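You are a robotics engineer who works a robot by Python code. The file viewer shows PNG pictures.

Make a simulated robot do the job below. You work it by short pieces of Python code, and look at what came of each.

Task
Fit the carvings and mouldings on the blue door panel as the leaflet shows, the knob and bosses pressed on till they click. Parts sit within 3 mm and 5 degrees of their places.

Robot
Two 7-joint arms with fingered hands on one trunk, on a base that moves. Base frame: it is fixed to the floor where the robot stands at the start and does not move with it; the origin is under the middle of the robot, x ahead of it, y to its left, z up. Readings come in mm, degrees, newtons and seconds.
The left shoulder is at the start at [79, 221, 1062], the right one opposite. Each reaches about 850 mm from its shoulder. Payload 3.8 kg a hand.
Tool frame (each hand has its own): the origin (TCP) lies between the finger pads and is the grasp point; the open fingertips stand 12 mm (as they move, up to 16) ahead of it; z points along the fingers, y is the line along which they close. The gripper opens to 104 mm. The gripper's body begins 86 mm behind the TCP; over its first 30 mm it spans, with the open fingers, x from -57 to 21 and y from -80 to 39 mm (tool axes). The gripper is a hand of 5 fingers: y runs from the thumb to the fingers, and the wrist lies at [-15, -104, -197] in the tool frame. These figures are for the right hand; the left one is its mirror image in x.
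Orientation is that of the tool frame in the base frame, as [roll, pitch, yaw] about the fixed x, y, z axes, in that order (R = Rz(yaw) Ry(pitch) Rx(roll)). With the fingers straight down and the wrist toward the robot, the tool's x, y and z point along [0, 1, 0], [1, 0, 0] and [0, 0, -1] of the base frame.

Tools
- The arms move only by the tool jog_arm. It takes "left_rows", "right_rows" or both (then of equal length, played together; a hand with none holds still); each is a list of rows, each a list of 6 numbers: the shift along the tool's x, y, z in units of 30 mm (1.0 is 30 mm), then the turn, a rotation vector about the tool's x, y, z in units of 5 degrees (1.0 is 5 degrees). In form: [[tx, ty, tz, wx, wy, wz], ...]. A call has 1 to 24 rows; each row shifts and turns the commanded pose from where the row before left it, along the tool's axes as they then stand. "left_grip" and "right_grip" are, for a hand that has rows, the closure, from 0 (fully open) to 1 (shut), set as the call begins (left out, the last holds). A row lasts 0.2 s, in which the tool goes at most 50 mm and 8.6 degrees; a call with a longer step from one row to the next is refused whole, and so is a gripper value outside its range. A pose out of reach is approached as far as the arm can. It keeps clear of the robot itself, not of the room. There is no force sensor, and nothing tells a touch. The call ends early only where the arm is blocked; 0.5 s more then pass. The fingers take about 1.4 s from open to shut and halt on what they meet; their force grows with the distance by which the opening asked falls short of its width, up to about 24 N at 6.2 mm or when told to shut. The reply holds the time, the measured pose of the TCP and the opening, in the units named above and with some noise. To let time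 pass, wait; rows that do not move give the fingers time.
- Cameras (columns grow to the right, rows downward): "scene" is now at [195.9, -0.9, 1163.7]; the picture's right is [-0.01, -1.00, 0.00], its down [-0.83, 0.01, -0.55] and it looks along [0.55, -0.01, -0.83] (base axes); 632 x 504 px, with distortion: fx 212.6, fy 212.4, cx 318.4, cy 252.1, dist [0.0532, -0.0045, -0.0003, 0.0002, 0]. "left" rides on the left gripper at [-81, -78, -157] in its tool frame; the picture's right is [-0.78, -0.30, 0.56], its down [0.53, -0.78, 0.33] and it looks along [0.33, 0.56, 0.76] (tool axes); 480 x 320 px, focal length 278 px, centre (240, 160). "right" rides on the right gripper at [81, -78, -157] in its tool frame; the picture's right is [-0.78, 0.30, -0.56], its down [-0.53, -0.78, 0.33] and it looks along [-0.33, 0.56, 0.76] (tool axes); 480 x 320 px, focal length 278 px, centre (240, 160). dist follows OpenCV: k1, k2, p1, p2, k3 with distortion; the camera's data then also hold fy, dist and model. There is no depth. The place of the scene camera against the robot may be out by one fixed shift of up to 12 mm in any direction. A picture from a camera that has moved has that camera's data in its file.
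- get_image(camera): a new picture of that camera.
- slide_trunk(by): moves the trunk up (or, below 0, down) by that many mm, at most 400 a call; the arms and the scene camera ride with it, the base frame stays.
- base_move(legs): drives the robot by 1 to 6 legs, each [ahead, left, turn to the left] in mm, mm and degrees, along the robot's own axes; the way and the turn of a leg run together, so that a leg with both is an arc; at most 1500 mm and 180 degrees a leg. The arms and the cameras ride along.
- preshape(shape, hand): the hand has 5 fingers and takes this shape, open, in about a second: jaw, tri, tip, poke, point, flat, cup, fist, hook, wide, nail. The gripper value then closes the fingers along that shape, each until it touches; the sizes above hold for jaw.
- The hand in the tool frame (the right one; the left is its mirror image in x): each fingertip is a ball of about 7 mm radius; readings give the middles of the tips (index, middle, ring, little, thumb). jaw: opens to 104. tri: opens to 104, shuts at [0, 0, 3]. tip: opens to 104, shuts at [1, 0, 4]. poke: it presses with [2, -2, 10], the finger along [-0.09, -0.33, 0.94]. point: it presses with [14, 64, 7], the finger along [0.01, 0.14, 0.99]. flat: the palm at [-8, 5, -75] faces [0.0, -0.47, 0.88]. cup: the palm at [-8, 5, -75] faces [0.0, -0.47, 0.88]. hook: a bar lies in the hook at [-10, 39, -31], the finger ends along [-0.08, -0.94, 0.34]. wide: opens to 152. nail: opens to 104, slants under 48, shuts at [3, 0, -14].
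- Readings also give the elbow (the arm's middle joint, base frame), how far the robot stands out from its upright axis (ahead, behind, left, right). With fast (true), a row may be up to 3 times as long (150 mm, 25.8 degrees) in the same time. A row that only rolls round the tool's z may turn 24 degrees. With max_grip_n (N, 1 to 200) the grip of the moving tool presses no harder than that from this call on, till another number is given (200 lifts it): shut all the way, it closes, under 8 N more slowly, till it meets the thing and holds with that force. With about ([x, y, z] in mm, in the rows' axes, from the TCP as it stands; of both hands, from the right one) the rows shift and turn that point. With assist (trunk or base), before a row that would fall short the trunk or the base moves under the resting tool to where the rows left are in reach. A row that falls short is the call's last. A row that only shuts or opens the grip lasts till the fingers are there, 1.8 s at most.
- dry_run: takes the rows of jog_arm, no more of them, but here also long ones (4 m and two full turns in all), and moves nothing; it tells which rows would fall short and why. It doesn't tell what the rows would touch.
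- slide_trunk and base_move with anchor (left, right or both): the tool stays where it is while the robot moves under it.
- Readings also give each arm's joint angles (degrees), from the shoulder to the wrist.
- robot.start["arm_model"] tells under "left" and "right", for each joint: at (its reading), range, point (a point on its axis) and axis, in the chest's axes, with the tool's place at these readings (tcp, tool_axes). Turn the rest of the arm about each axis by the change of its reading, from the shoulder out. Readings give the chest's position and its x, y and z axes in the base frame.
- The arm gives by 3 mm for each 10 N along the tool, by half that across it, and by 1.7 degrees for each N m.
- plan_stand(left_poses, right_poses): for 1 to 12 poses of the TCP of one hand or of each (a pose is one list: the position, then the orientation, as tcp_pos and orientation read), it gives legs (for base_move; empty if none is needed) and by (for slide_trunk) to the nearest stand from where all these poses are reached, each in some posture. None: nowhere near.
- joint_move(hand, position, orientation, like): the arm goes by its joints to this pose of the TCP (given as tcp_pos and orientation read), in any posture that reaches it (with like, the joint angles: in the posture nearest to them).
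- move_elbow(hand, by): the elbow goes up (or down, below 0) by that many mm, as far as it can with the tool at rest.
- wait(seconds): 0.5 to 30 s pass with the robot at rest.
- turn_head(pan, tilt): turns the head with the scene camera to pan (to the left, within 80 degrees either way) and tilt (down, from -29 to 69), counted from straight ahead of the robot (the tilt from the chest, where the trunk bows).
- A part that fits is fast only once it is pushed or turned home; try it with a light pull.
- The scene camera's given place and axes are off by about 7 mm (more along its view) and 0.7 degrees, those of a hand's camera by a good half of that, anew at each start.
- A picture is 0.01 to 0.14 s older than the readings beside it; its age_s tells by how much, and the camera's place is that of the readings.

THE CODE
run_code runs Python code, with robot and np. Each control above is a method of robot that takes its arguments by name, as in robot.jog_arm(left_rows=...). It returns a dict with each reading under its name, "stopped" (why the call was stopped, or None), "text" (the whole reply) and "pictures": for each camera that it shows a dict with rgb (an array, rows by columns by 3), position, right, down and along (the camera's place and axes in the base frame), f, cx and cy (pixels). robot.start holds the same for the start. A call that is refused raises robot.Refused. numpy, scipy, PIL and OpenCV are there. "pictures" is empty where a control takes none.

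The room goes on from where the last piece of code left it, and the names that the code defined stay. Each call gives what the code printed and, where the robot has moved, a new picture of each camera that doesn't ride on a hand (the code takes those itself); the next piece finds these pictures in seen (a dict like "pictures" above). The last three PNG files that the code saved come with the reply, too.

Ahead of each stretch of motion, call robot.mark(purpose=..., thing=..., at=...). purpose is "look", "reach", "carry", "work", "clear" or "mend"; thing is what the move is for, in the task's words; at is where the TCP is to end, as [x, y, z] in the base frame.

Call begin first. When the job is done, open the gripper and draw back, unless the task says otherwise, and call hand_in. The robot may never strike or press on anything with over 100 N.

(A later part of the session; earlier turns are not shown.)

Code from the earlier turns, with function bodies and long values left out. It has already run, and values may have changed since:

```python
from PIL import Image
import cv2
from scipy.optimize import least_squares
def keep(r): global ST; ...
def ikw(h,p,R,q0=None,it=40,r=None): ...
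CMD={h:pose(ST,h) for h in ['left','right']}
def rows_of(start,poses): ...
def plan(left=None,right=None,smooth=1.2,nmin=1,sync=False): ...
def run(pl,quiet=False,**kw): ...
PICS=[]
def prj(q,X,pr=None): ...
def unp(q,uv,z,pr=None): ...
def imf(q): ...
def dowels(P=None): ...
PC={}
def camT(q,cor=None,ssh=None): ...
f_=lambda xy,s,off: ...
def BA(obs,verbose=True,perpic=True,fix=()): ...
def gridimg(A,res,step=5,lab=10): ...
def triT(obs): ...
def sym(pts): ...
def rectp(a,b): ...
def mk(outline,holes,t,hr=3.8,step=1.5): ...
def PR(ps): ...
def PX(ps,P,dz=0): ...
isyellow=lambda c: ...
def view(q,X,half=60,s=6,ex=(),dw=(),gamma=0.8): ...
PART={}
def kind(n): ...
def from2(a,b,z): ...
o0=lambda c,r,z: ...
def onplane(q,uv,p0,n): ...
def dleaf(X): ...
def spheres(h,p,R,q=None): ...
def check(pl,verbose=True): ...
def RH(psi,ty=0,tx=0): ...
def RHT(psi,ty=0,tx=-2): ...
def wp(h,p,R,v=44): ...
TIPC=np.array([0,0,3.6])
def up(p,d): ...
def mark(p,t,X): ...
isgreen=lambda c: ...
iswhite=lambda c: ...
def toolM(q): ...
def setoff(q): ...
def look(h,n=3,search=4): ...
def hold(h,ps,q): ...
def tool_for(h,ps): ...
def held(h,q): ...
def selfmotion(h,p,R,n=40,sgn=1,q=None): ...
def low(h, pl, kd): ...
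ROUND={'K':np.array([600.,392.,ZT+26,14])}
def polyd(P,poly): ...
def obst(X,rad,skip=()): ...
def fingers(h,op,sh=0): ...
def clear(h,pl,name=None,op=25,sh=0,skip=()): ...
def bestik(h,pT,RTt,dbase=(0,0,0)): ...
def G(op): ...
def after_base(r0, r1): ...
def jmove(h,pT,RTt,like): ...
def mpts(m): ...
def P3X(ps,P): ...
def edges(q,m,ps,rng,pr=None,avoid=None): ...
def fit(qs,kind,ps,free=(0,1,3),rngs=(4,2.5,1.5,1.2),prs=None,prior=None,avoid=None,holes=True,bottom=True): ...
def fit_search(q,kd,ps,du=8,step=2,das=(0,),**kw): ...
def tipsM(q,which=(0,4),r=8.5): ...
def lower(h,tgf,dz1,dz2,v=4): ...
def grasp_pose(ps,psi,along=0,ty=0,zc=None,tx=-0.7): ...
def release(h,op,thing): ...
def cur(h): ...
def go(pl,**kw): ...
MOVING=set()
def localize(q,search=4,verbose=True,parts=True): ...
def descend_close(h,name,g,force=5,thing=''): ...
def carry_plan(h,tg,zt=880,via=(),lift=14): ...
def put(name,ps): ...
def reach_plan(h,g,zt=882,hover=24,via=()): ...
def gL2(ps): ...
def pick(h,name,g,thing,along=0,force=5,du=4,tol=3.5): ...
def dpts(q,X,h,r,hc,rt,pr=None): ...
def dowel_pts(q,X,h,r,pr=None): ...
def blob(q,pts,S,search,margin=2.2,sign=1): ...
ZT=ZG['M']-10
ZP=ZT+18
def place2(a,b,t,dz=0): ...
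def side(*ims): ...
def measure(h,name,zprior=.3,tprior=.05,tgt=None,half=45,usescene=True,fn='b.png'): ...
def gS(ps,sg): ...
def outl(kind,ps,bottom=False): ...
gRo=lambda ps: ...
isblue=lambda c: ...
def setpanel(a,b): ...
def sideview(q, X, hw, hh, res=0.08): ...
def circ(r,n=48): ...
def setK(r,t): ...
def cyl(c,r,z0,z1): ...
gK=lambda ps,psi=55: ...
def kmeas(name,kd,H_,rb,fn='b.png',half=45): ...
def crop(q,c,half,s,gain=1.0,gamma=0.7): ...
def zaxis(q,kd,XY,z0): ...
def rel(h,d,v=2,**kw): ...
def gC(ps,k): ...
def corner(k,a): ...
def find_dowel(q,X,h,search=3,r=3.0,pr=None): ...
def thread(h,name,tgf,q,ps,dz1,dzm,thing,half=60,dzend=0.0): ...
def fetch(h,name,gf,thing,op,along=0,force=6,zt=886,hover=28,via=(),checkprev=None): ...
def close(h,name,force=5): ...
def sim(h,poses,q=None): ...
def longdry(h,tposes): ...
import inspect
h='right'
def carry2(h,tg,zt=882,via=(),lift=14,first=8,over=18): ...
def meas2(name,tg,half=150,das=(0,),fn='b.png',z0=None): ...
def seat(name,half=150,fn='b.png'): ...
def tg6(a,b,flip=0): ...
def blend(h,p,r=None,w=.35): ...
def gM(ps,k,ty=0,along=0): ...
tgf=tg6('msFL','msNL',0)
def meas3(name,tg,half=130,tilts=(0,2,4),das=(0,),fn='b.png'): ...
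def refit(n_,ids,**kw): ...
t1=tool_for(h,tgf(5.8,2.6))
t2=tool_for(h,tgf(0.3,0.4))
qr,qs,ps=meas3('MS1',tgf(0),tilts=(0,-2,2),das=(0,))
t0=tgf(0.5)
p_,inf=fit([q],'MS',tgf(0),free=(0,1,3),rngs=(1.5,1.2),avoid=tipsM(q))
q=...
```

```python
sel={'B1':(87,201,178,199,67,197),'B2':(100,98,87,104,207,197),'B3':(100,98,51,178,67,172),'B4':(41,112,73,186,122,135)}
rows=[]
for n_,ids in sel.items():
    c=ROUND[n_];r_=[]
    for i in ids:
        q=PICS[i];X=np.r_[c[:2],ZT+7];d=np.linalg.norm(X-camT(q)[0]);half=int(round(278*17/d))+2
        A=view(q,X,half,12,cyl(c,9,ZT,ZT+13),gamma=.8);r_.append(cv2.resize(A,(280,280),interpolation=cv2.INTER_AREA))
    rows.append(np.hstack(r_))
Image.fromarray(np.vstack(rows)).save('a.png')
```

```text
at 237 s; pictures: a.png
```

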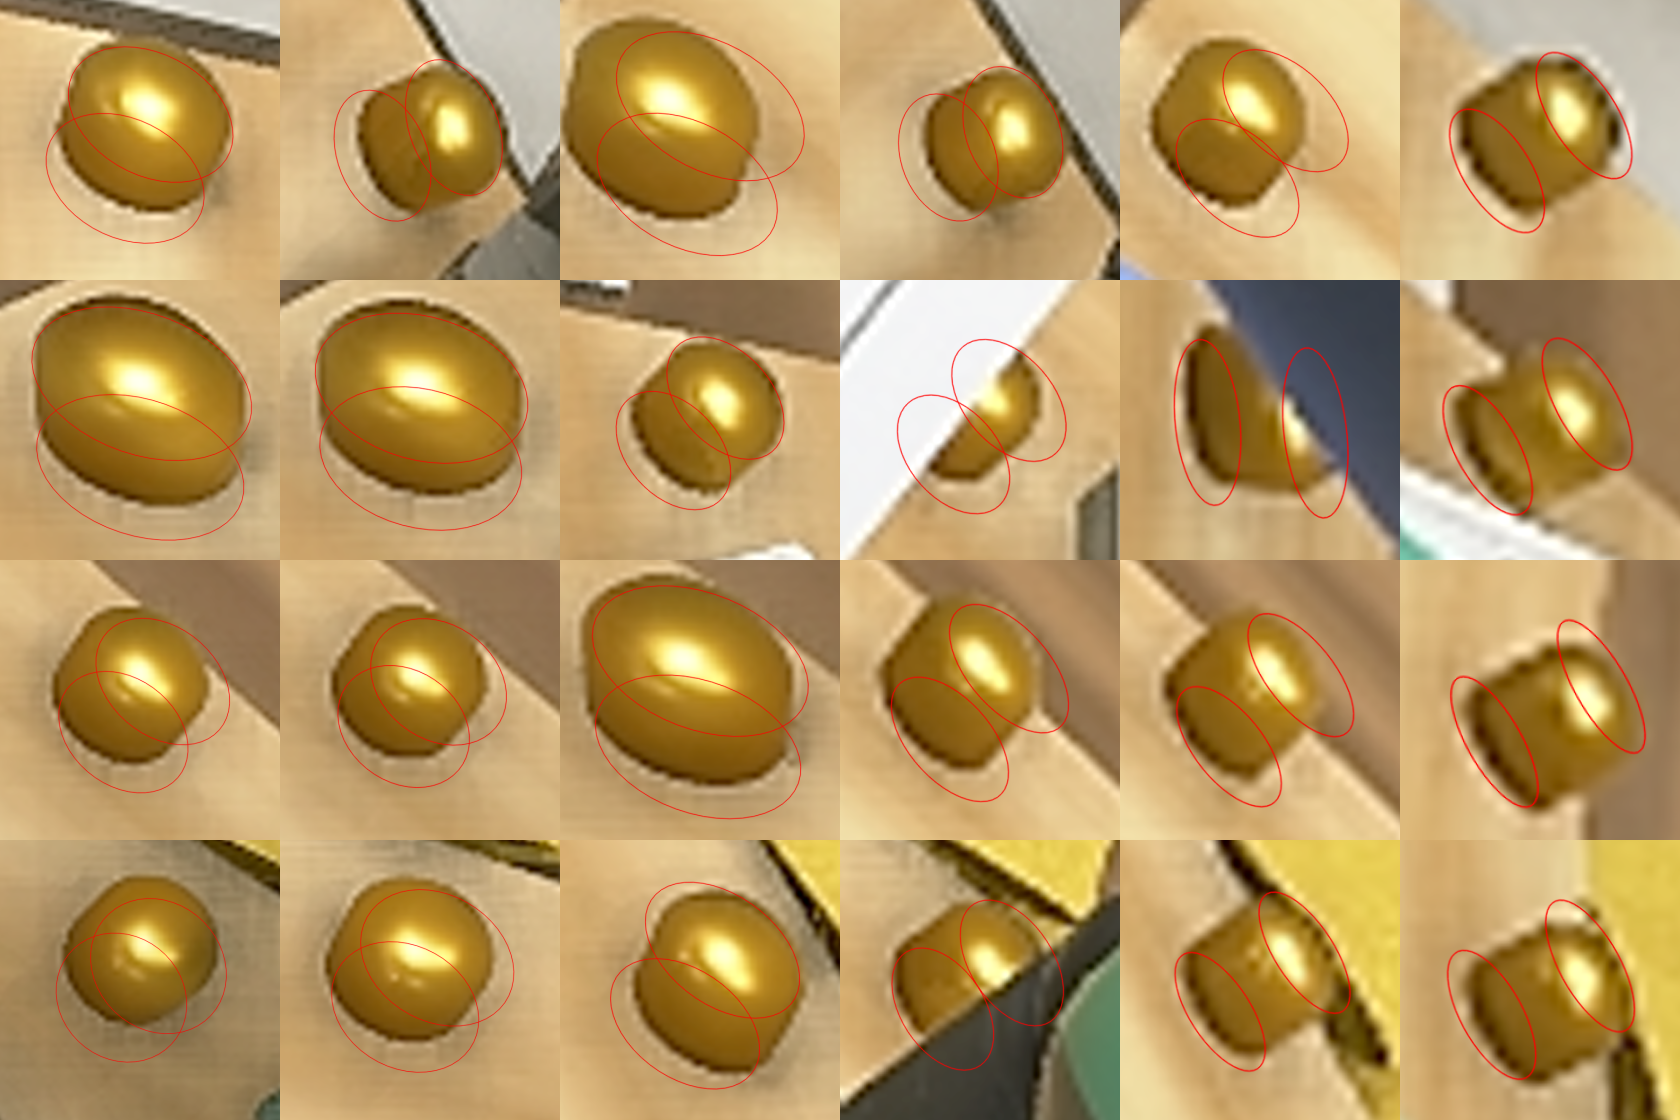

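```python
from scipy.ndimage import map_coordinates, gaussian_filter1d
BS=np.array([9.0,9.0,13.5])   # r, cylinder height, full height
def bpts(c,sh,R=None):
    r,h1,H=sh;a=np.linspace(0,np.pi/2,7);prof=[(r,0)]+[(r*np.cos(t),h1+(H-h1)*np.sin(t)) for t in a]
    P=np.concatenate([np.c_[circ(max(rr,.01),48),np.full(48,z)] for rr,z in prof])
    return np.array(c[:3])+(P if R is None else P@R.T)
ANG=np.linspace(0,2*np.pi,48,endpoint=False);NRM=np.c_[np.cos(ANG),np.sin(ANG)]
def bsil(q,c,sh,R=None):
    uv=prj(q,bpts(c,sh,R));hull=cv2.convexHull(np.float32(uv))[:,0].astype(float)
    seg=np.roll(hull,-1,0)-hull;L=np.linalg.norm(seg,axis=1);s=np.r_[0,np.cumsum(L)];t=np.linspace(0,s[-1],48,endpoint=False)
    i=np.searchsorted(s,t,side='right')-1;P=hull[i]+seg[i]*((t-s[i])/L[i])[:,None]
    T=np.roll(P,-1,0)-np.roll(P,1,0);N=np.c_[T[:,1],-T[:,0]];N/=np.linalg.norm(N,axis=1)[:,None]
    if ((P-P.mean(0))*N).sum()<0: N=-N
    return P,N
def bedges(q,c,sh,rng,R=None,avoid=None):
    P,N=bsil(q,c,sh,R);I=imf(q);ts=np.arange(-rng-2.5,rng+2.51,0.25);G_=P[:,None]+ts[None,:,None]*N[:,None]
    C=np.stack([map_coordinates(I[...,k],[G_[...,1],G_[...,0]],order=1,mode='nearest') for k in range(3)],-1)
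    if C.max()<=2: C=C*255
    sat=(C[...,0]-C[...,2])/(C[...,0]+C[...,2]+20);B=C[...,2]
    gs=-gaussian_filter1d(sat,3,axis=1,order=1)*4;gb=gaussian_filter1d(B,2,axis=1,order=1)*4
    m=np.abs(ts)<=rng;E=np.zeros((len(P),2));ok=np.zeros(len(P),bool);hh,ww=I.shape[:2]
    for i in range(len(P)):
        j=np.argmax(np.where(m,gs[i],-9));k0,k1=max(0,j-10),min(len(ts)-1,j+10)
        sin_,sout=sat[i,max(0,j-10):j-5].mean(),sat[i,j+6:k1+1].mean();bin_,bout=B[i,k0:j-5].mean(),B[i,j+6:k1+1].mean()
        if not(sin_>0.52 and sin_-sout>0.22 and bout-bin_>45): continue
        a,b=max(1,j-5),min(len(ts)-2,j+7);k=a+np.argmax(gb[i,a:b]);y0,y1,y2=gb[i,k-1:k+2];d=0.5*(y0-y2)/(y0-2*y1+y2) if y0-2*y1+y2<0 else 0
        E[i]=P[i]+N[i]*(ts[k]+0.25*np.clip(d,-1,1));ok[i]=2<E[i,0]<ww-3 and 2<E[i,1]<hh-3
    return E,N,ok
def bres(q,c,sh,E,N,R=None):
    uv=prj(q,bpts(c,sh,R));return (uv@N.T).max(0)-(E*N).sum(1)
def bfit(qs,c,free=(0,1),sh=None,rngs=(5,3,2,1.5),prior=.02,R=None):
    sh=BS if sh is None else sh;c=np.array(c[:3],float);c0=c.copy();free=list(free);qs=qs if isinstance(qs,list) else [qs]
    for rng in rngs:
        Es=[bedges(q,c,sh,rng*(.5 if q['cam']=='scene' else 1),R) for q in qs]
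        def f(x):
            cc=c.copy();cc[free]=x
            return np.concatenate([bres(q,cc,sh,E[ok],N[ok],R)*(.5 if q['cam']=='scene' else 1) for q,(E,N,ok) in zip(qs,Es)]+[(x-c0[free])*prior])
        o=least_squares(f,c[free],loss='cauchy',f_scale=max(.3,rng/5));c[free]=o.x
    r=o.fun[:-len(free)];inl=np.abs(r)<.6
    return c,dict(n=int(inl.sum()),per=[int(e[2].sum()) for e in Es],rms=round(float(np.sqrt((r[inl]**2).mean())),2) if inl.any() else 9,sd=(np.sqrt(np.diag(np.linalg.pinv(o.jac.T@o.jac)))*.3).round(2).tolist())
use={'B1':(87,201,178,199,176,174,108,102,67,69,197),'B2':(100,98,87,85,197),'B3':(100,98,51,178,174,85,108,67,172),'B4':(41,112,39,73,118,122)}
BC={}
for it in range(3):
    obs=[]
    for n_,ids in use.items():
        for i in ids:
            c,inf=bfit(PICS[i],BC.get((n_,i),np.r_[ROUND[n_][:2],ZT]));BC[n_,i]=c
            if inf['n']>22: obs.append((n_,i,)+bedges(PICS[i],c,BS,1.5))
    def f(x): return np.concatenate([bres(PICS[i],np.r_[x[4+2*k:6+2*k],ZT],x[:3],E[ok],N[ok])+x[3] for k,(n_,i,E,N,ok) in enumerate(obs)]+[x[3:4]*5])
    o=least_squares(f,np.r_[BS,0,np.concatenate([BC[o_[0],o_[1]][:2] for o_ in obs])],loss='cauchy',f_scale=.3);BS=o.x[:3].copy();print(o.x[:4].round(2),np.sqrt(np.mean(o.fun**2)),len(obs))
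for n_,ids in use.items(): print(n_,[(i,BC[n_,i][:2].round(1).tolist()) for i in ids])
rows=[]
for n_,ids in sel.items():
    r_=[]
    for i in ids:
        q=PICS[i];c=BC.get((n_,i),BC[n_,use[n_][0]]);X=c+[0,0,7];d=np.linalg.norm(X-camT(q)[0]);half=int(round(278*17/d))+2
        A=view(q,X,half,12,gamma=.8);x0,y0=prj(q,X).round().astype(int)-half
        cv2.polylines(A,[np.int32(((bsil(q,c,BS)[0]-[x0,y0]+.5)*12-.5)*16)],True,(255,0,0),1,cv2.LINE_AA,4)
        r_.append(cv2.resize(A,(280,280),interpolation=cv2.INTER_AREA))
    rows.append(np.hstack(r_))
Image.fromarray(np.vstack(rows)).save('a.png')
```

```text
[ 9.   8.4 14.5 -0.1] 0.17420392049769404 30
[ 9.   8.4 14.6 -0.1] 0.180945878966118 30
[ 9.   8.4 14.6 -0.1] 0.18133388290931943 30
B1 [(87, [553.4, 511.8]), (201, [553.6, 511.7]), (178, [552.9, 512.0]), (199, [553.5, 511.9]), (176, [552.9, 512.1]), (174, [552.9, 512.0]), (108, [552.9, 512.6]), (102, [553.4, 512.4]), (67, [552.9, 512.2]), (69, [552.7, 511.9]), (197, [552.9, 511.1])]
B2 [(100, [649.5, 510.9]), (98, [649.6, 510.9]), (87, [649.5, 510.8]), (85, [649.4, 510.8]), (197, [648.7, 509.7])]
B3 [(100, [685.7, 429.4]), (98, [685.7, 429.3]), (51, [685.5, 429.4]), (178, [686.0, 429.5]), (174, [685.5, 429.6]), (85, [685.8, 429.2]), (108, [685.5, 429.6]), (67, [685.2, 429.3]), (172, [685.4, 428.1])]
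B4 [(41, [679.3, 226.3]), (112, [678.2, 226.2]), (39, [678.3, 226.4]), (73, [678.1, 226.1]), (118, [678.2, 226.2]), (122, [677.5, 226.1])]
at 237 s; pictures: a.png
```

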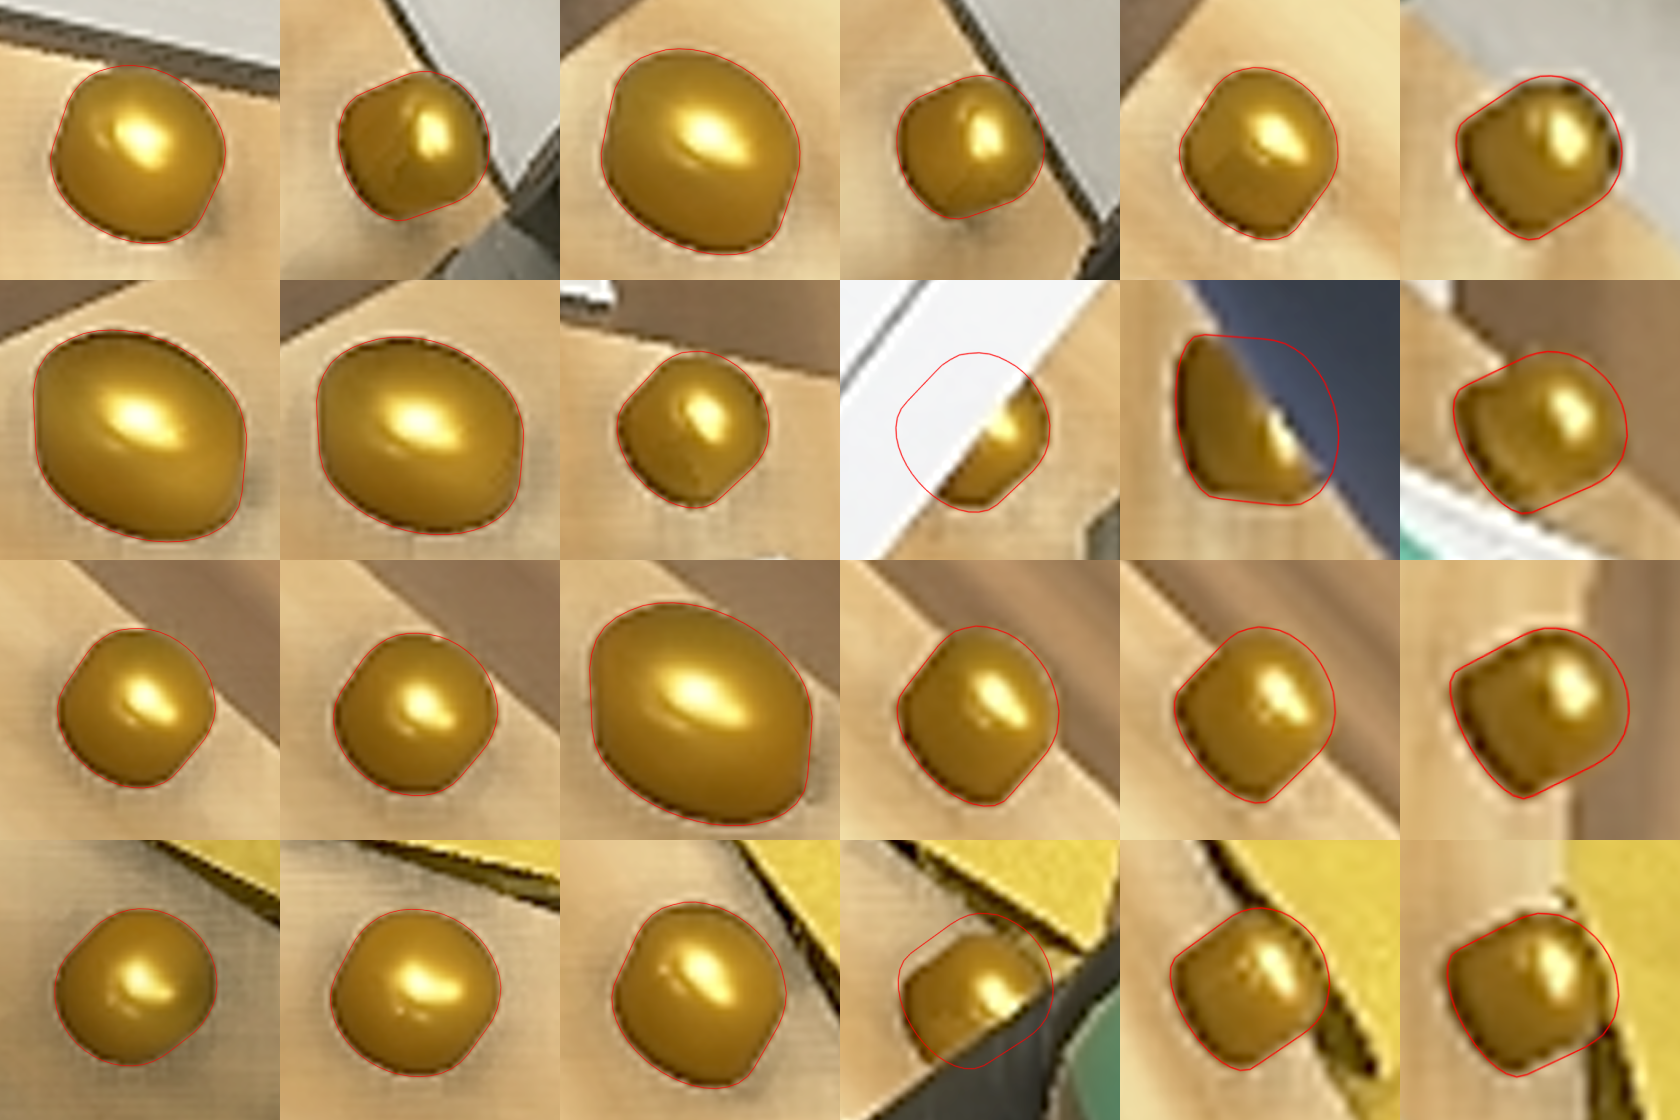

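```python
BOSS={'B1':np.array([553.1,512.0,ZT]),'B2':np.array([649.5,510.8,ZT]),'B3':np.array([685.6,429.4,ZT]),'B4':np.array([678.2,226.2,ZT])}
for n_,c in BOSS.items(): ROUND[n_]=np.r_[c[:2],ZT+14.6,9]
for q in PICS:
    if q['cam']=='right' and q['id'] in PC:
        p,R=toolM(q)
        if np.hypot(p[0]-397.4,p[1]-365.9)<6 and q['id']>70:
            try: z=zaxis(q,'K',[397.44,365.9],873)
            except Exception as e: z=None
            print(q['id'],q['st']['t'],p.round(1),q['st']['right_opening'],np.array(q['st']['right_fingertips'])[[0,4]].tolist(),z)
for k in ('FL','FR','NL','NR'): print(k,dowels()['c'+k][0][:2])
```

```text
75 101.6 [397.8 366.8 873.5] 42.6 [[-0.4, 28.6, 4.3], [0.5, -30.1, 3.1]] (873.0, 0, 9)
77 101.6 [397.9 366.7 873.6] 42.6 [[-0.4, 28.6, 4.3], [0.5, -30.1, 3.1]] (873.0, 0, 9)
79 103.1 [397.7 366.9 858.7] 42.6 [[-0.4, 28.6, 4.3], [0.5, -30.1, 3.1]] (874.15, 5, 0.24)
81 104.4 [397.4 367.  850.8] 42.6 [[-0.4, 28.6, 4.3], [0.5, -30.1, 3.1]] (872.61, 5, 0.23)
89 114.3 [398.4 367.1 881.7] 21.5 [[0.0, 17.0, 4.1], [-0.2, -19.9, 2.5]] (873.33, 16, 0.29)
91 115.5 [398.3 365.5 873.2] 21.5 [[0.0, 17.0, 4.1], [-0.4, -19.1, 2.8]] (873.56, 45, 0.22)
93 115.5 [398.3 365.5 873.2] 21.5 [[0.0, 17.0, 4.1], [-0.4, -19.1, 2.8]] (873.57, 44, 0.21)
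94 116.6 [398.7 366.  869.9] 21.8 [[-0.7, 15.8, 4.0], [0.0, -20.4, 3.0]] (871.7, 47, 0.19)
96 117.2 [398.5 366.  869. ] 22.1 [[-0.7, 15.8, 4.0], [0.3, -18.6, 3.3]] (871.67, 44, 0.21)
97 118.3 [398.5 365.6 870.1] 21.4 [[0.1, 15.8, 3.7], [0.3, -18.6, 3.3]] (871.69, 48, 0.17)
FL [483.2 490.4]
FR [481.6 240.4]
NL [313.2 491.4]
NR [311.7 241.4]
at 237 s; pictures: none, as the robot has not moved
```

```python
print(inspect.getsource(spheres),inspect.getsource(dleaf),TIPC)
def gB(c,psi,ty,zc=7.9,tx=-0.7):
    R=RHT(psi,ty,tx);return np.array(c[:3])+[0,0,zc]-R@TIPC,R
qseed=np.array([100,20,-90,80,80,-65,20.])
def evalp(p,R):
    pw,Rw,_=wp(h,p,R);q_,e,mg=ikw(h,pw,Rw,qseed,60);S=spheres(h,pw,Rw,q_);return (dleaf(S[0])-S[1]).min(),e,mg.min(),q_
for n_,c in BOSS.items():
    print(n_)
    for psi in (-20,0,20,40,60,80):
        print('  psi',psi,' | '.join('ty %d: L%.0f e%.0f m%.0f q4 %.0f'%((ty,)+(lambda r,r2:(min(r[0],r2[0]),max(r[1],r2[1]),min(r[2],r2[2]),r[3][3]))(evalp(*gB(c,psi,ty)),evalp(*gB(c+[0,0,40],psi,ty)))) for ty in (-20,-10,0,10,20)))
```

```text
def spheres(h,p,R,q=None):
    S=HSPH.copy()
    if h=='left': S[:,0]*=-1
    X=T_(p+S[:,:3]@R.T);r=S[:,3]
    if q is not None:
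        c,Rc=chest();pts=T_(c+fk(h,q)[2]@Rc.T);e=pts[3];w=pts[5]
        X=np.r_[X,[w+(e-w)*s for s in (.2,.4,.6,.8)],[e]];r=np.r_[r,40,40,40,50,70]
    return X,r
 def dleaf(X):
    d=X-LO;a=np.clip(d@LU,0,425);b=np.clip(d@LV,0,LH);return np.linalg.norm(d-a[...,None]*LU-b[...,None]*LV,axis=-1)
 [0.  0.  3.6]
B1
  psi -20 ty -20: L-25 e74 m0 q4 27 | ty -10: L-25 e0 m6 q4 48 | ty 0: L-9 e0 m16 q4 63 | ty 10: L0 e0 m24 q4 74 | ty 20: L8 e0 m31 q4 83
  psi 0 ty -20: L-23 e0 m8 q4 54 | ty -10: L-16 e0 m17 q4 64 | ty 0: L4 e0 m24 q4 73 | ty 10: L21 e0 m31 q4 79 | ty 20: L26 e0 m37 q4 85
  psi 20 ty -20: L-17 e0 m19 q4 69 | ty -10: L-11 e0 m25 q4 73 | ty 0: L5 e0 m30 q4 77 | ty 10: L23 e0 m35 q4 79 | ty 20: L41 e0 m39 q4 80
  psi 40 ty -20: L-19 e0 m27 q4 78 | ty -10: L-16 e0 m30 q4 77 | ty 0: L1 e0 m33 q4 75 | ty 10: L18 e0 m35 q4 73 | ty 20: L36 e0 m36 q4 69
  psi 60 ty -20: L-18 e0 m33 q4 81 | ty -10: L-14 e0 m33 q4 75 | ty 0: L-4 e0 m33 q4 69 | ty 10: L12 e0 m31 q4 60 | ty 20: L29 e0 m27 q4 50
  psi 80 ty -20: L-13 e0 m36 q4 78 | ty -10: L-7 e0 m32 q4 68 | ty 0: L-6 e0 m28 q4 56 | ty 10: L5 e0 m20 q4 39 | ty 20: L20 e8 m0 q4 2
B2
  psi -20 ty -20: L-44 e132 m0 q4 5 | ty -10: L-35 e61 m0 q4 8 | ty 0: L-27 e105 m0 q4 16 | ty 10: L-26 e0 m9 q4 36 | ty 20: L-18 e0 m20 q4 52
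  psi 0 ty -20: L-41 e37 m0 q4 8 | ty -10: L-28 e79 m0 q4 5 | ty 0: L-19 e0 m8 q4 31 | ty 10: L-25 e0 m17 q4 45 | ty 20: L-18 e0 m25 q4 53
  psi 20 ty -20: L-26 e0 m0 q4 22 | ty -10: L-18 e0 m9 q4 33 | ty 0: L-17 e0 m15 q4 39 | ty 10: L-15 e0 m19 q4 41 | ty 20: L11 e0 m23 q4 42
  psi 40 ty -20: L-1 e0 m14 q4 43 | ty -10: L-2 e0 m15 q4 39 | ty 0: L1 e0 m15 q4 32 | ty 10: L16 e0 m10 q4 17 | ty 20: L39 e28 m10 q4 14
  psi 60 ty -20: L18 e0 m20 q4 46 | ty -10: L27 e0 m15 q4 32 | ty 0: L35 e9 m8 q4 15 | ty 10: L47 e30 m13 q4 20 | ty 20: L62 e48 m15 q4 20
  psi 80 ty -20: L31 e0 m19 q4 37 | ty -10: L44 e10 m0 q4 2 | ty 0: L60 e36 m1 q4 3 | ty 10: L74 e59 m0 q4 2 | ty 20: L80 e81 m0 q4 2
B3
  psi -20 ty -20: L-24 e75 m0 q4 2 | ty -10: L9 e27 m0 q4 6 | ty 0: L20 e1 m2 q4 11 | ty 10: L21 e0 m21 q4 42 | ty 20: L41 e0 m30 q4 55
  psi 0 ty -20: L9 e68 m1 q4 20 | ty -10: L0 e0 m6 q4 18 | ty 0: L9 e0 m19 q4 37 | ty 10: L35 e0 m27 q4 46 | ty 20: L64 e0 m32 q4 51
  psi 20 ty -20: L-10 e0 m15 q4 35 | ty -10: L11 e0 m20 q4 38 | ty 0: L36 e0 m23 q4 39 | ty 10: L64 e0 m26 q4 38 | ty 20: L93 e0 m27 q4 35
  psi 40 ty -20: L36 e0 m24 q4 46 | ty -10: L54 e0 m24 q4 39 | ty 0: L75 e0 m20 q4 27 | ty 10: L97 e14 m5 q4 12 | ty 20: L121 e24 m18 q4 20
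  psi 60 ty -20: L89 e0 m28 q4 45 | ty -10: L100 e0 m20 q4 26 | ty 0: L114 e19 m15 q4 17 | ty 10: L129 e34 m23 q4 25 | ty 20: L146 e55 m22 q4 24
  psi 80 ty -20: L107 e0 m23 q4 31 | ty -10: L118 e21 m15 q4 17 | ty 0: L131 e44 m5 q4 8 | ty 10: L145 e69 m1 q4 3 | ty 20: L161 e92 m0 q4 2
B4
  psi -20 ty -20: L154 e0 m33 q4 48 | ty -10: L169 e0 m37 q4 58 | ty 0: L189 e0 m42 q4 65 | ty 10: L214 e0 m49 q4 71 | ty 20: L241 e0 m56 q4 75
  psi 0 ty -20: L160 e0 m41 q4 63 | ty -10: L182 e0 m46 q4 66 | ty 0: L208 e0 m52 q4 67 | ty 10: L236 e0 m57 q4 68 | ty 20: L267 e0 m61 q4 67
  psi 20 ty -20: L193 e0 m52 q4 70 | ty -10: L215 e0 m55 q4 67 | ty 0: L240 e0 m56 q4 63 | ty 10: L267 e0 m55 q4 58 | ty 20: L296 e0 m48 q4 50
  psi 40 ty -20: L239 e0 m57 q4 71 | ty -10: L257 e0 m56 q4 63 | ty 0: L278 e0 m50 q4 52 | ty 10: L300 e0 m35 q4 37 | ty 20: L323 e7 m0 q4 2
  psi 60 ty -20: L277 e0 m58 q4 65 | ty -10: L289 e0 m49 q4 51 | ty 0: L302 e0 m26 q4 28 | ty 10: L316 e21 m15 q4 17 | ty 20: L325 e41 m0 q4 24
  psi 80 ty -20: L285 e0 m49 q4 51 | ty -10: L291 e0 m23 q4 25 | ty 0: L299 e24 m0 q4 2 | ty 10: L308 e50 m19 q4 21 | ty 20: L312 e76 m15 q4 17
at 237 s; pictures: none, as the robot has not moved
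```

```python
side(*[cv2.resize(PICS[i]['rgb'],None,fx=1.8,fy=1.8) for i in (87,98)]).save('a.png')
side(*[cv2.resize(PICS[i]['rgb'],None,fx=1.8,fy=1.8) for i in (172,199)]).save('b.png')
CORN={k:np.r_[dowels()['c'+k][0][:2],ZP+14] for k in ('FL','FR','NL','NR')}
for k,tys in (('NL',(20,-15)),('FL',(-15,20)),('FR',(-15,-10,0)),('NR',(0,-10))):
    c=CORN[k];print(k)
    for ty in tys:
        print('  ty',ty,' | '.join('psi %d: L%.0f e%.0f m%.0f q6 %.0f'%((psi,)+(lambda r,r2:(min(r[0],r2[0]),max(r[1],r2[1]),min(r[2],r2[2]),r[3][5]))(evalp(*gB(c,psi,ty)),evalp(*gB(c+[0,0,40],psi,ty)))) for psi in (0,20,40,60,75,90)))
```

```text
NL
  ty 20 psi 0: L126 e0 m10 q6 -87 | psi 20: L124 e0 m10 q6 -74 | psi 40: L123 e0 m15 q6 -60 | psi 60: L120 e0 m23 q6 -55 | psi 75: L111 e0 m31 q6 -60 | psi 90: L107 e0 m40 q6 -68
  ty -15 psi 0: L124 e0 m15 q6 -91 | psi 20: L124 e0 m23 q6 -86 | psi 40: L126 e0 m18 q6 -81 | psi 60: L132 e0 m15 q6 -74 | psi 75: L138 e0 m15 q6 -66 | psi 90: L144 e0 m17 q6 -59
FL
  ty -15 psi 0: L23 e0 m21 q6 -88 | psi 20: L20 e0 m30 q6 -81 | psi 40: L9 e0 m37 q6 -72 | psi 60: L3 e0 m43 q6 -62 | psi 75: L8 e0 m45 q6 -57 | psi 90: L16 e0 m45 q6 -57
  ty 20 psi 0: L44 e0 m39 q6 -72 | psi 20: L35 e0 m42 q6 -59 | psi 40: L25 e0 m48 q6 -54 | psi 60: L14 e0 m43 q6 -61 | psi 75: L6 e0 m36 q6 -71 | psi 90: L3 e0 m28 q6 -81
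FR
  ty -15 psi 0: L201 e0 m25 q6 -86 | psi 20: L247 e0 m21 q6 -75 | psi 40: L255 e0 m22 q6 -61 | psi 60: L252 e0 m26 q6 -53 | psi 75: L251 e0 m31 q6 -53 | psi 90: L252 e0 m38 q6 -60
  ty -10 psi 0: L213 e0 m24 q6 -83 | psi 20: L257 e0 m22 q6 -71 | psi 40: L261 e0 m24 q6 -59 | psi 60: L254 e0 m29 q6 -54 | psi 75: L251 e0 m35 q6 -57 | psi 90: L252 e0 m42 q6 -65
  ty 0 psi 0: L240 e0 m22 q6 -75 | psi 20: L276 e0 m24 q6 -63 | psi 40: L265 e0 m29 q6 -56 | psi 60: L257 e0 m37 q6 -58 | psi 75: L253 e0 m44 q6 -66 | psi 90: L252 e0 m37 q6 -75
NR
  ty 0 psi 0: L316 e107 m0 q6 -85 | psi 20: L305 e107 m0 q6 -67 | psi 40: L297 e64 m0 q6 -54 | psi 60: L293 e4 m0 q6 -51 | psi 75: L294 e0 m5 q6 -55 | psi 90: L297 e0 m11 q6 -62
  ty -10 psi 0: L311 e75 m0 q6 -93 | psi 20: L300 e110 m0 q6 -80 | psi 40: L294 e106 m0 q6 -62 | psi 60: L293 e61 m0 q6 -51 | psi 75: L295 e15 m0 q6 -50 | psi 90: L300 e0 m4 q6 -54
at 237 s; pictures: a.png, b.png
```

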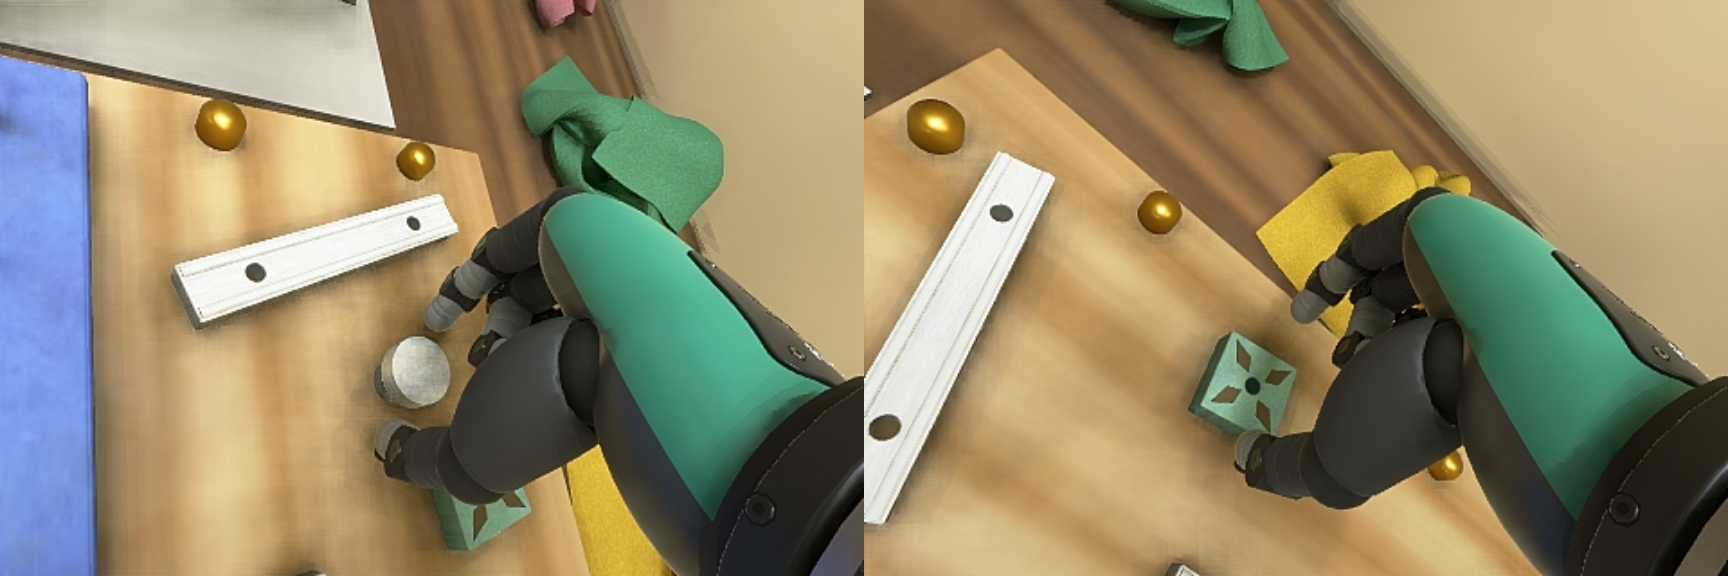

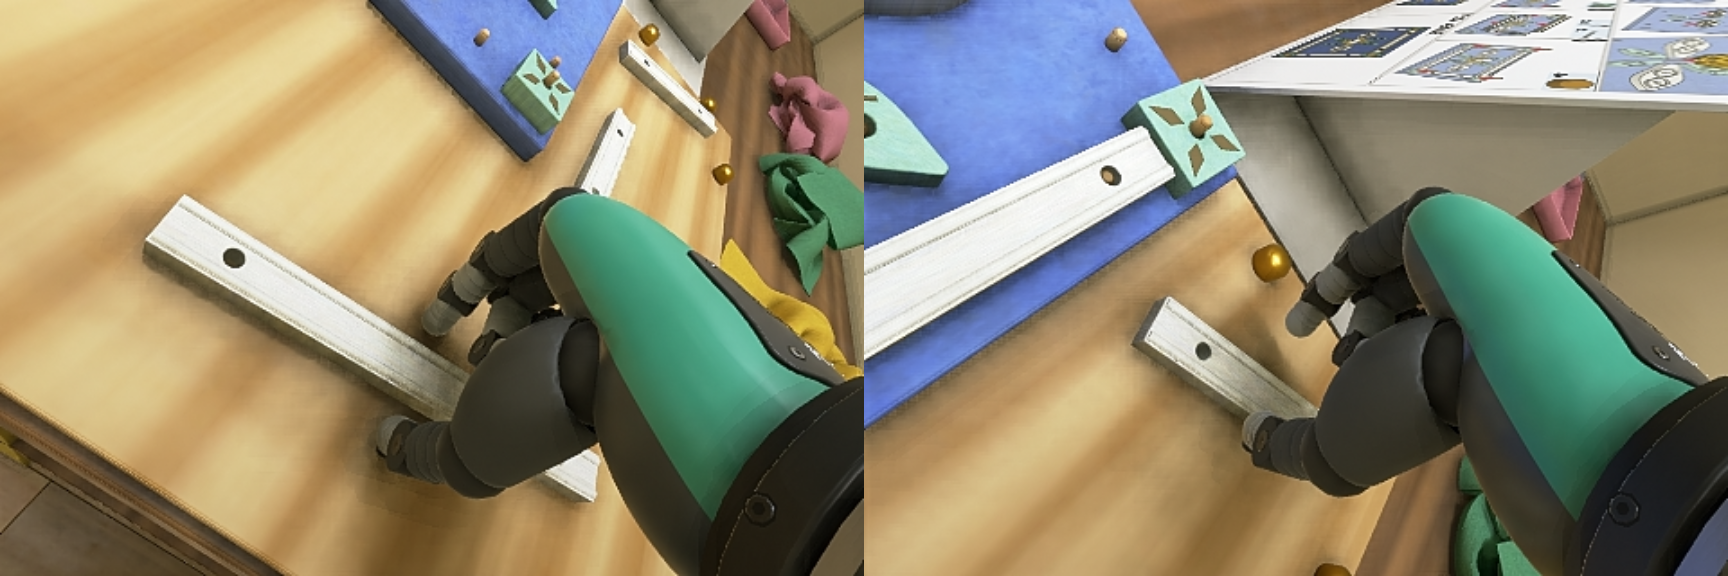

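```python
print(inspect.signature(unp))
print([unp(PICS[199],np.array(uv),812).round() for uv in ((240.6,53.9),(278.3,123.3))])
g=gB(BOSS['B1'],15,12)
p0,R0_=cur(h)
pl=plan(right=[wp(h,up(p0,16),R0_,14),wp(h,p0+[10,-3,44],R0_,35),wp(h,[470,470,890],RHT(35,6,-.7)),wp(h,[540,500,874],g[1]),wp(h,up(g[0],24),g[1],22)])
check(pl);clear(h,pl,op=34)
print(robot.dry_run(right_rows=rows_of(CMD[h],pl[h]))['text'])
```

```text
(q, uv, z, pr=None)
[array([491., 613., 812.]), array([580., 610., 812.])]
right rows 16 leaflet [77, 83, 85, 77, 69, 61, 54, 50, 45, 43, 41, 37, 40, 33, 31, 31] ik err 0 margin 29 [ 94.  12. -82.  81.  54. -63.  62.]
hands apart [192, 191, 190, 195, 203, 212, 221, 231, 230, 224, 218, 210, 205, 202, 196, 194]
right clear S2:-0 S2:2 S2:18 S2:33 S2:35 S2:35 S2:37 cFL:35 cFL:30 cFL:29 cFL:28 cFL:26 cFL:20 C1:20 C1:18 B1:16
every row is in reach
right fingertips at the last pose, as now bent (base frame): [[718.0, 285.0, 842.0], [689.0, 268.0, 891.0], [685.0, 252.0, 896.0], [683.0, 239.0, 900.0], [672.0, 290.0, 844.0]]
at 237 s; pictures: scene
```

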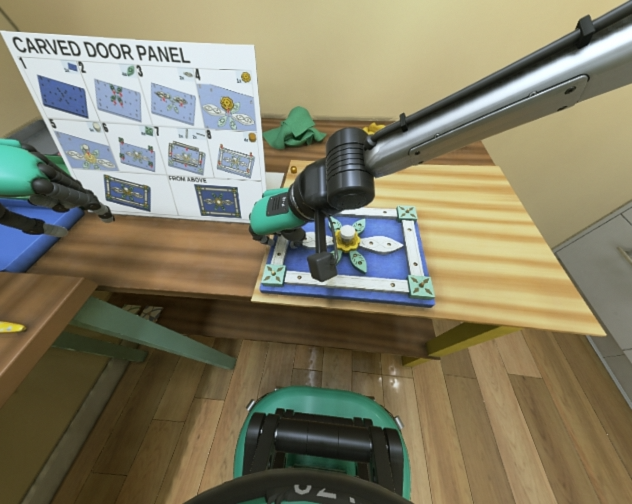

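```python
pl=plan(right=[wp(h,p0+[-1.5,0,18],R0_,12),wp(h,p0+[8,-3,46],R0_,35),wp(h,[470,470,890],RHT(35,6,-.7)),wp(h,[542,500,876],g[1]),wp(h,up(g[0],24),g[1],22)])
clear(h,pl,op=34);mark('reach','boss',g[0])
go(pl)
qr=look(h);qs=look('scene')
def bview(q,c,half=40,s=9,R=None,ex=(),dw=(),gamma=.7):
    X=np.array(c[:3])+[0,0,5];A=view(q,X,half,s,ex,dw,gamma);x0,y0=prj(q,X).round().astype(int)-half
    cv2.polylines(A,[np.int32(((bsil(q,c,BS,R)[0]-[x0,y0]+.5)*s-.5)*16)],True,(255,0,255),1,cv2.LINE_AA,4);return A
c,inf=bfit(qr,BOSS['B1']);print(c,inf,BOSS['B1'])
print('MS1',fit([qs],'MS',PART['MS1'],rngs=(2,1.5,1.2),bottom=False))
side(bview(qr,c),cv2.resize(qr['rgb'],None,fx=2.25,fy=2.25)).save('a.png')
```

```text
right clear S2:-0 S2:2 S2:14 S2:32 S2:37 S2:37 S2:37 cFL:37 cFL:31 cFL:29 cFL:28 cFL:28 cFL:22 C1:22 C1:19 B1:16
right rows 16 t 240.3 at [553.7 509.4 845.2] err [1.66, 1.29, -0.87] [-0.14, -0.3, 0.38] open 29.7 q [ 121    7 -118   80   79  -41   74] elb [ 307.  159. 1140.]
loc 212 right dowels 0 rms 0.00 [0.53, -0.96, 0.82, 0.07, 0.02, -0.02] C1:55/0.10
  tcp [553.56, 509.95, 846.91] off [1.56, 1.81, 0.84] [-0.05, -0.25, 0.43]
loc 213 scene dowels 0 rms 0.00 [-0.07, -0.29, -0.18, -0.0, 0.04, -0.03] L1:85/0.14 L2:73/0.11 L3:67/0.11 L4:82/0.12 S1:137/0.11 S2:138/0.17 MS2:183/0.15 ML1:216/0.15 ML2:216/0.17 C1:110/0.14 C3:107/0.13 R:62/0.13
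[553.2 512.1 810.4] {'n': 24, 'per': [27], 'rms': 0.14, 'sd': [0.1, 0.08]} [553.1 512.  810.4]
MS1 (array([398.9, 491.7, 838.4,  -0.6]), {'n': 115, 'per': [115], 'rms': 0.12, 'sd': [0.25, 0.21, 0.17], 'grow': [-0.2, 0.15]})
at 240 s; pictures: scene, a.png
```

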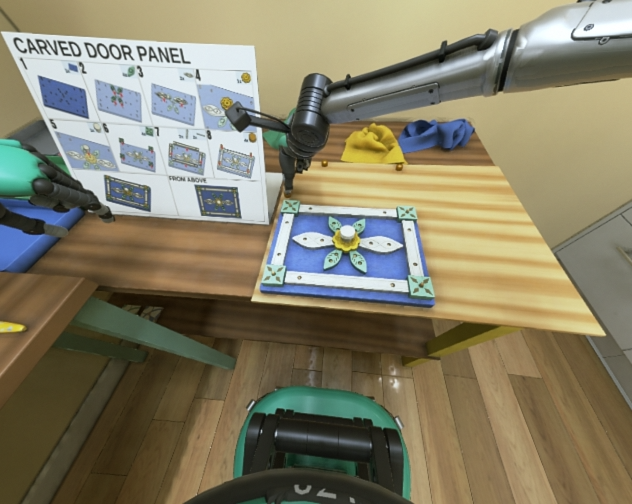

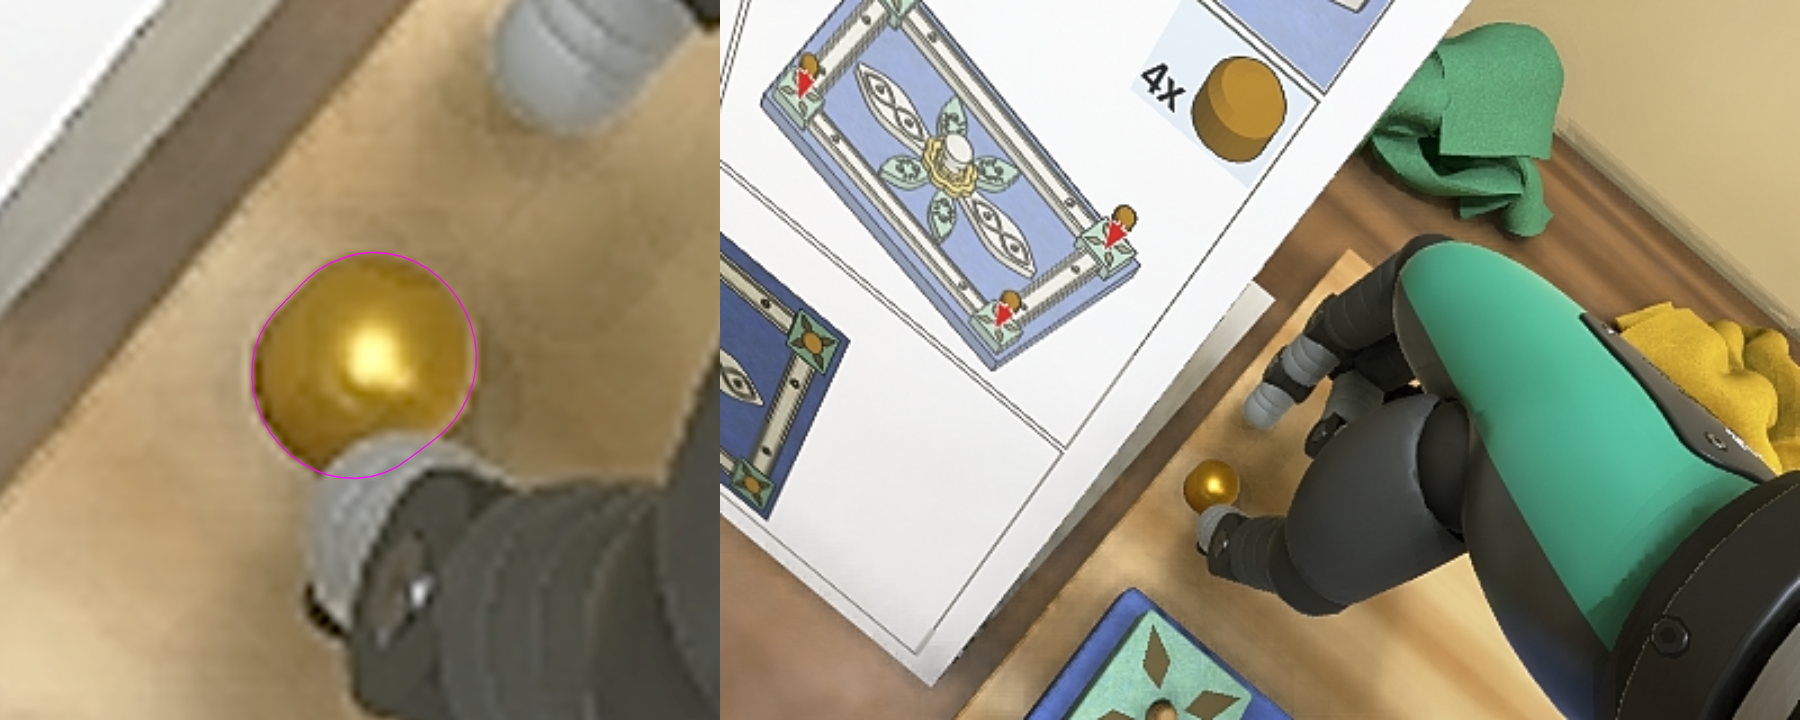

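```python
BOSS['B1']=c.copy()
def bgrasp(c,psi,ty,zc=8.1):
    p,R=gB(c,psi,ty,zc);return p+R@np.array([-0.2,1.0,0]),R
def bdescend(n_,g):
    p0,R0_=cur(h)
    pl=plan(right=[wp(h,np.r_[g[0][:2],min(p0[2]-2,g[0][2]+14)],g[1],12),wp(h,g[0],g[1],7)],smooth=0.8);clear(h,pl,op=ST[h+'_opening'])
    mark('reach','boss',g[0]);run(pl)
    q=look(h);c,inf=bfit(q,BOSS[n_]);p,R=toolM(q);t=np.array(ST[h+'_fingertips'])[[0,4]]
    print(c.round(2).tolist(),inf,'axis at 8 mm in tool',((c+[0,0,8]-p)@R).round(2).tolist(),'tip heights',((p+t@R.T)[:,2]-ZT).round(2).tolist(),t.tolist())
    Image.fromarray(bview(q,c)).save('a.png');return q,c
blend(h,[1.5,1.9,0.2],[0,-.15,.25],w=.3)
qr,c=bdescend('B1',bgrasp(BOSS['B1'],15,12))
```

```text
right clear B1:10 B1:5 B1:4 B1:4
right rows 4 t 241.6 at [552.7 510.8 821.6] err [-0.14, 1.2, 0.26] [0.13, -0.07, 0.2] open 29.7 q [ 116    7 -115   79   74  -41   76] elb [ 312.  157. 1115.]
loc 214 right dowels 0 rms 0.00 [0.29, 0.23, 0.32, 0.0, 0.0, -0.02] C1:48/0.09
  tcp [553.75, 511.76, 823.55] off [0.89, 2.18, 2.21] [0.28, -0.23, 0.37]
[553.34, 512.18, 810.39] {'n': 21, 'per': [22], 'rms': 0.12, 'sd': [0.09, 0.08]} axis at 8 mm in tool [-0.6, -0.36, 5.14] tip heights [10.01, 9.77] [[-0.1, 22.0, 3.5], [0.7, -23.0, 3.3]]
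at 242 s; pictures: scene, a.png
```

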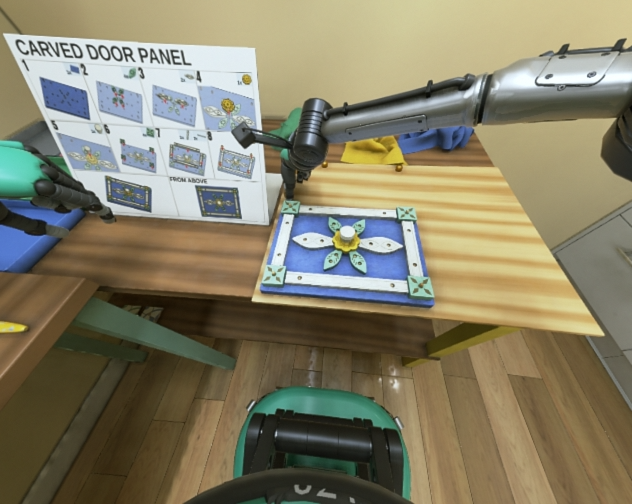

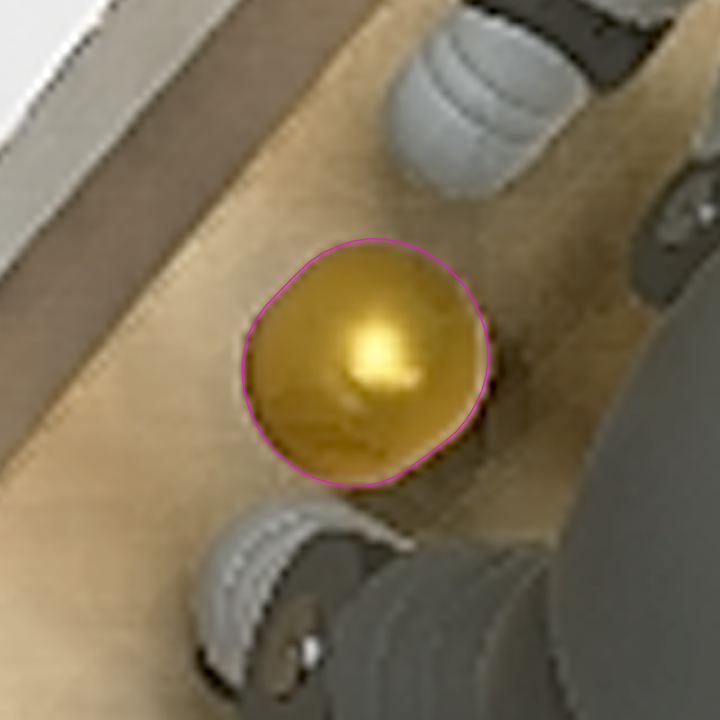

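```python
p,R=cur(h);d=R@np.array([-0.5,0.6,0]);d[2]=-1.6
rel(h,d,v=2)
q0=look(h);c0_,inf=bfit(q0,c);p,R=toolM(q0);print(c0_,inf,((c0_+[0,0,8]-p)@R).round(2))
qr=close(h,'B1',8);MOVING.discard('B1')
c,inf=bfit(qr,c0_);p,R=toolM(qr);print(c,inf,((c+[0,0,8]-p)@R).round(2))
Image.fromarray(bview(qr,c)).save('a.png')
```

```text
right rows 2 t 242.2 at [554.5 511.7 822. ] err [0.96, 2.4, 2.26] [0.11, 0.02, 0.12] open 30.1 q [ 116    7 -115   78   74  -41   75] elb [ 312.  158. 1112.]
loc 215 right dowels 0 rms 0.00 [0.75, -0.32, 0.18, 0.02, 0.02, -0.03] C1:44/0.08
  tcp [555.32, 511.14, 821.74] off [1.76, 1.88, 2.0] [0.04, -0.13, 0.3]
[553.  511.8 810.4] {'n': 22, 'per': [24], 'rms': 0.12, 'sd': [0.09, 0.07]} [ 0.5 -2.1  3.5]
closed 11.6 [[0.7, 10.1, 3.8], [2.1, -16.5, 2.9]] 245.2
  tcp [555.2, 510.9, 821.19]
[551.5 512.  810.4] {'n': 21, 'per': [21], 'rms': 0.27, 'sd': [0.12, 0.1]} [ 1.4 -3.3  3.1]
at 245 s; pictures: scene, a.png
```

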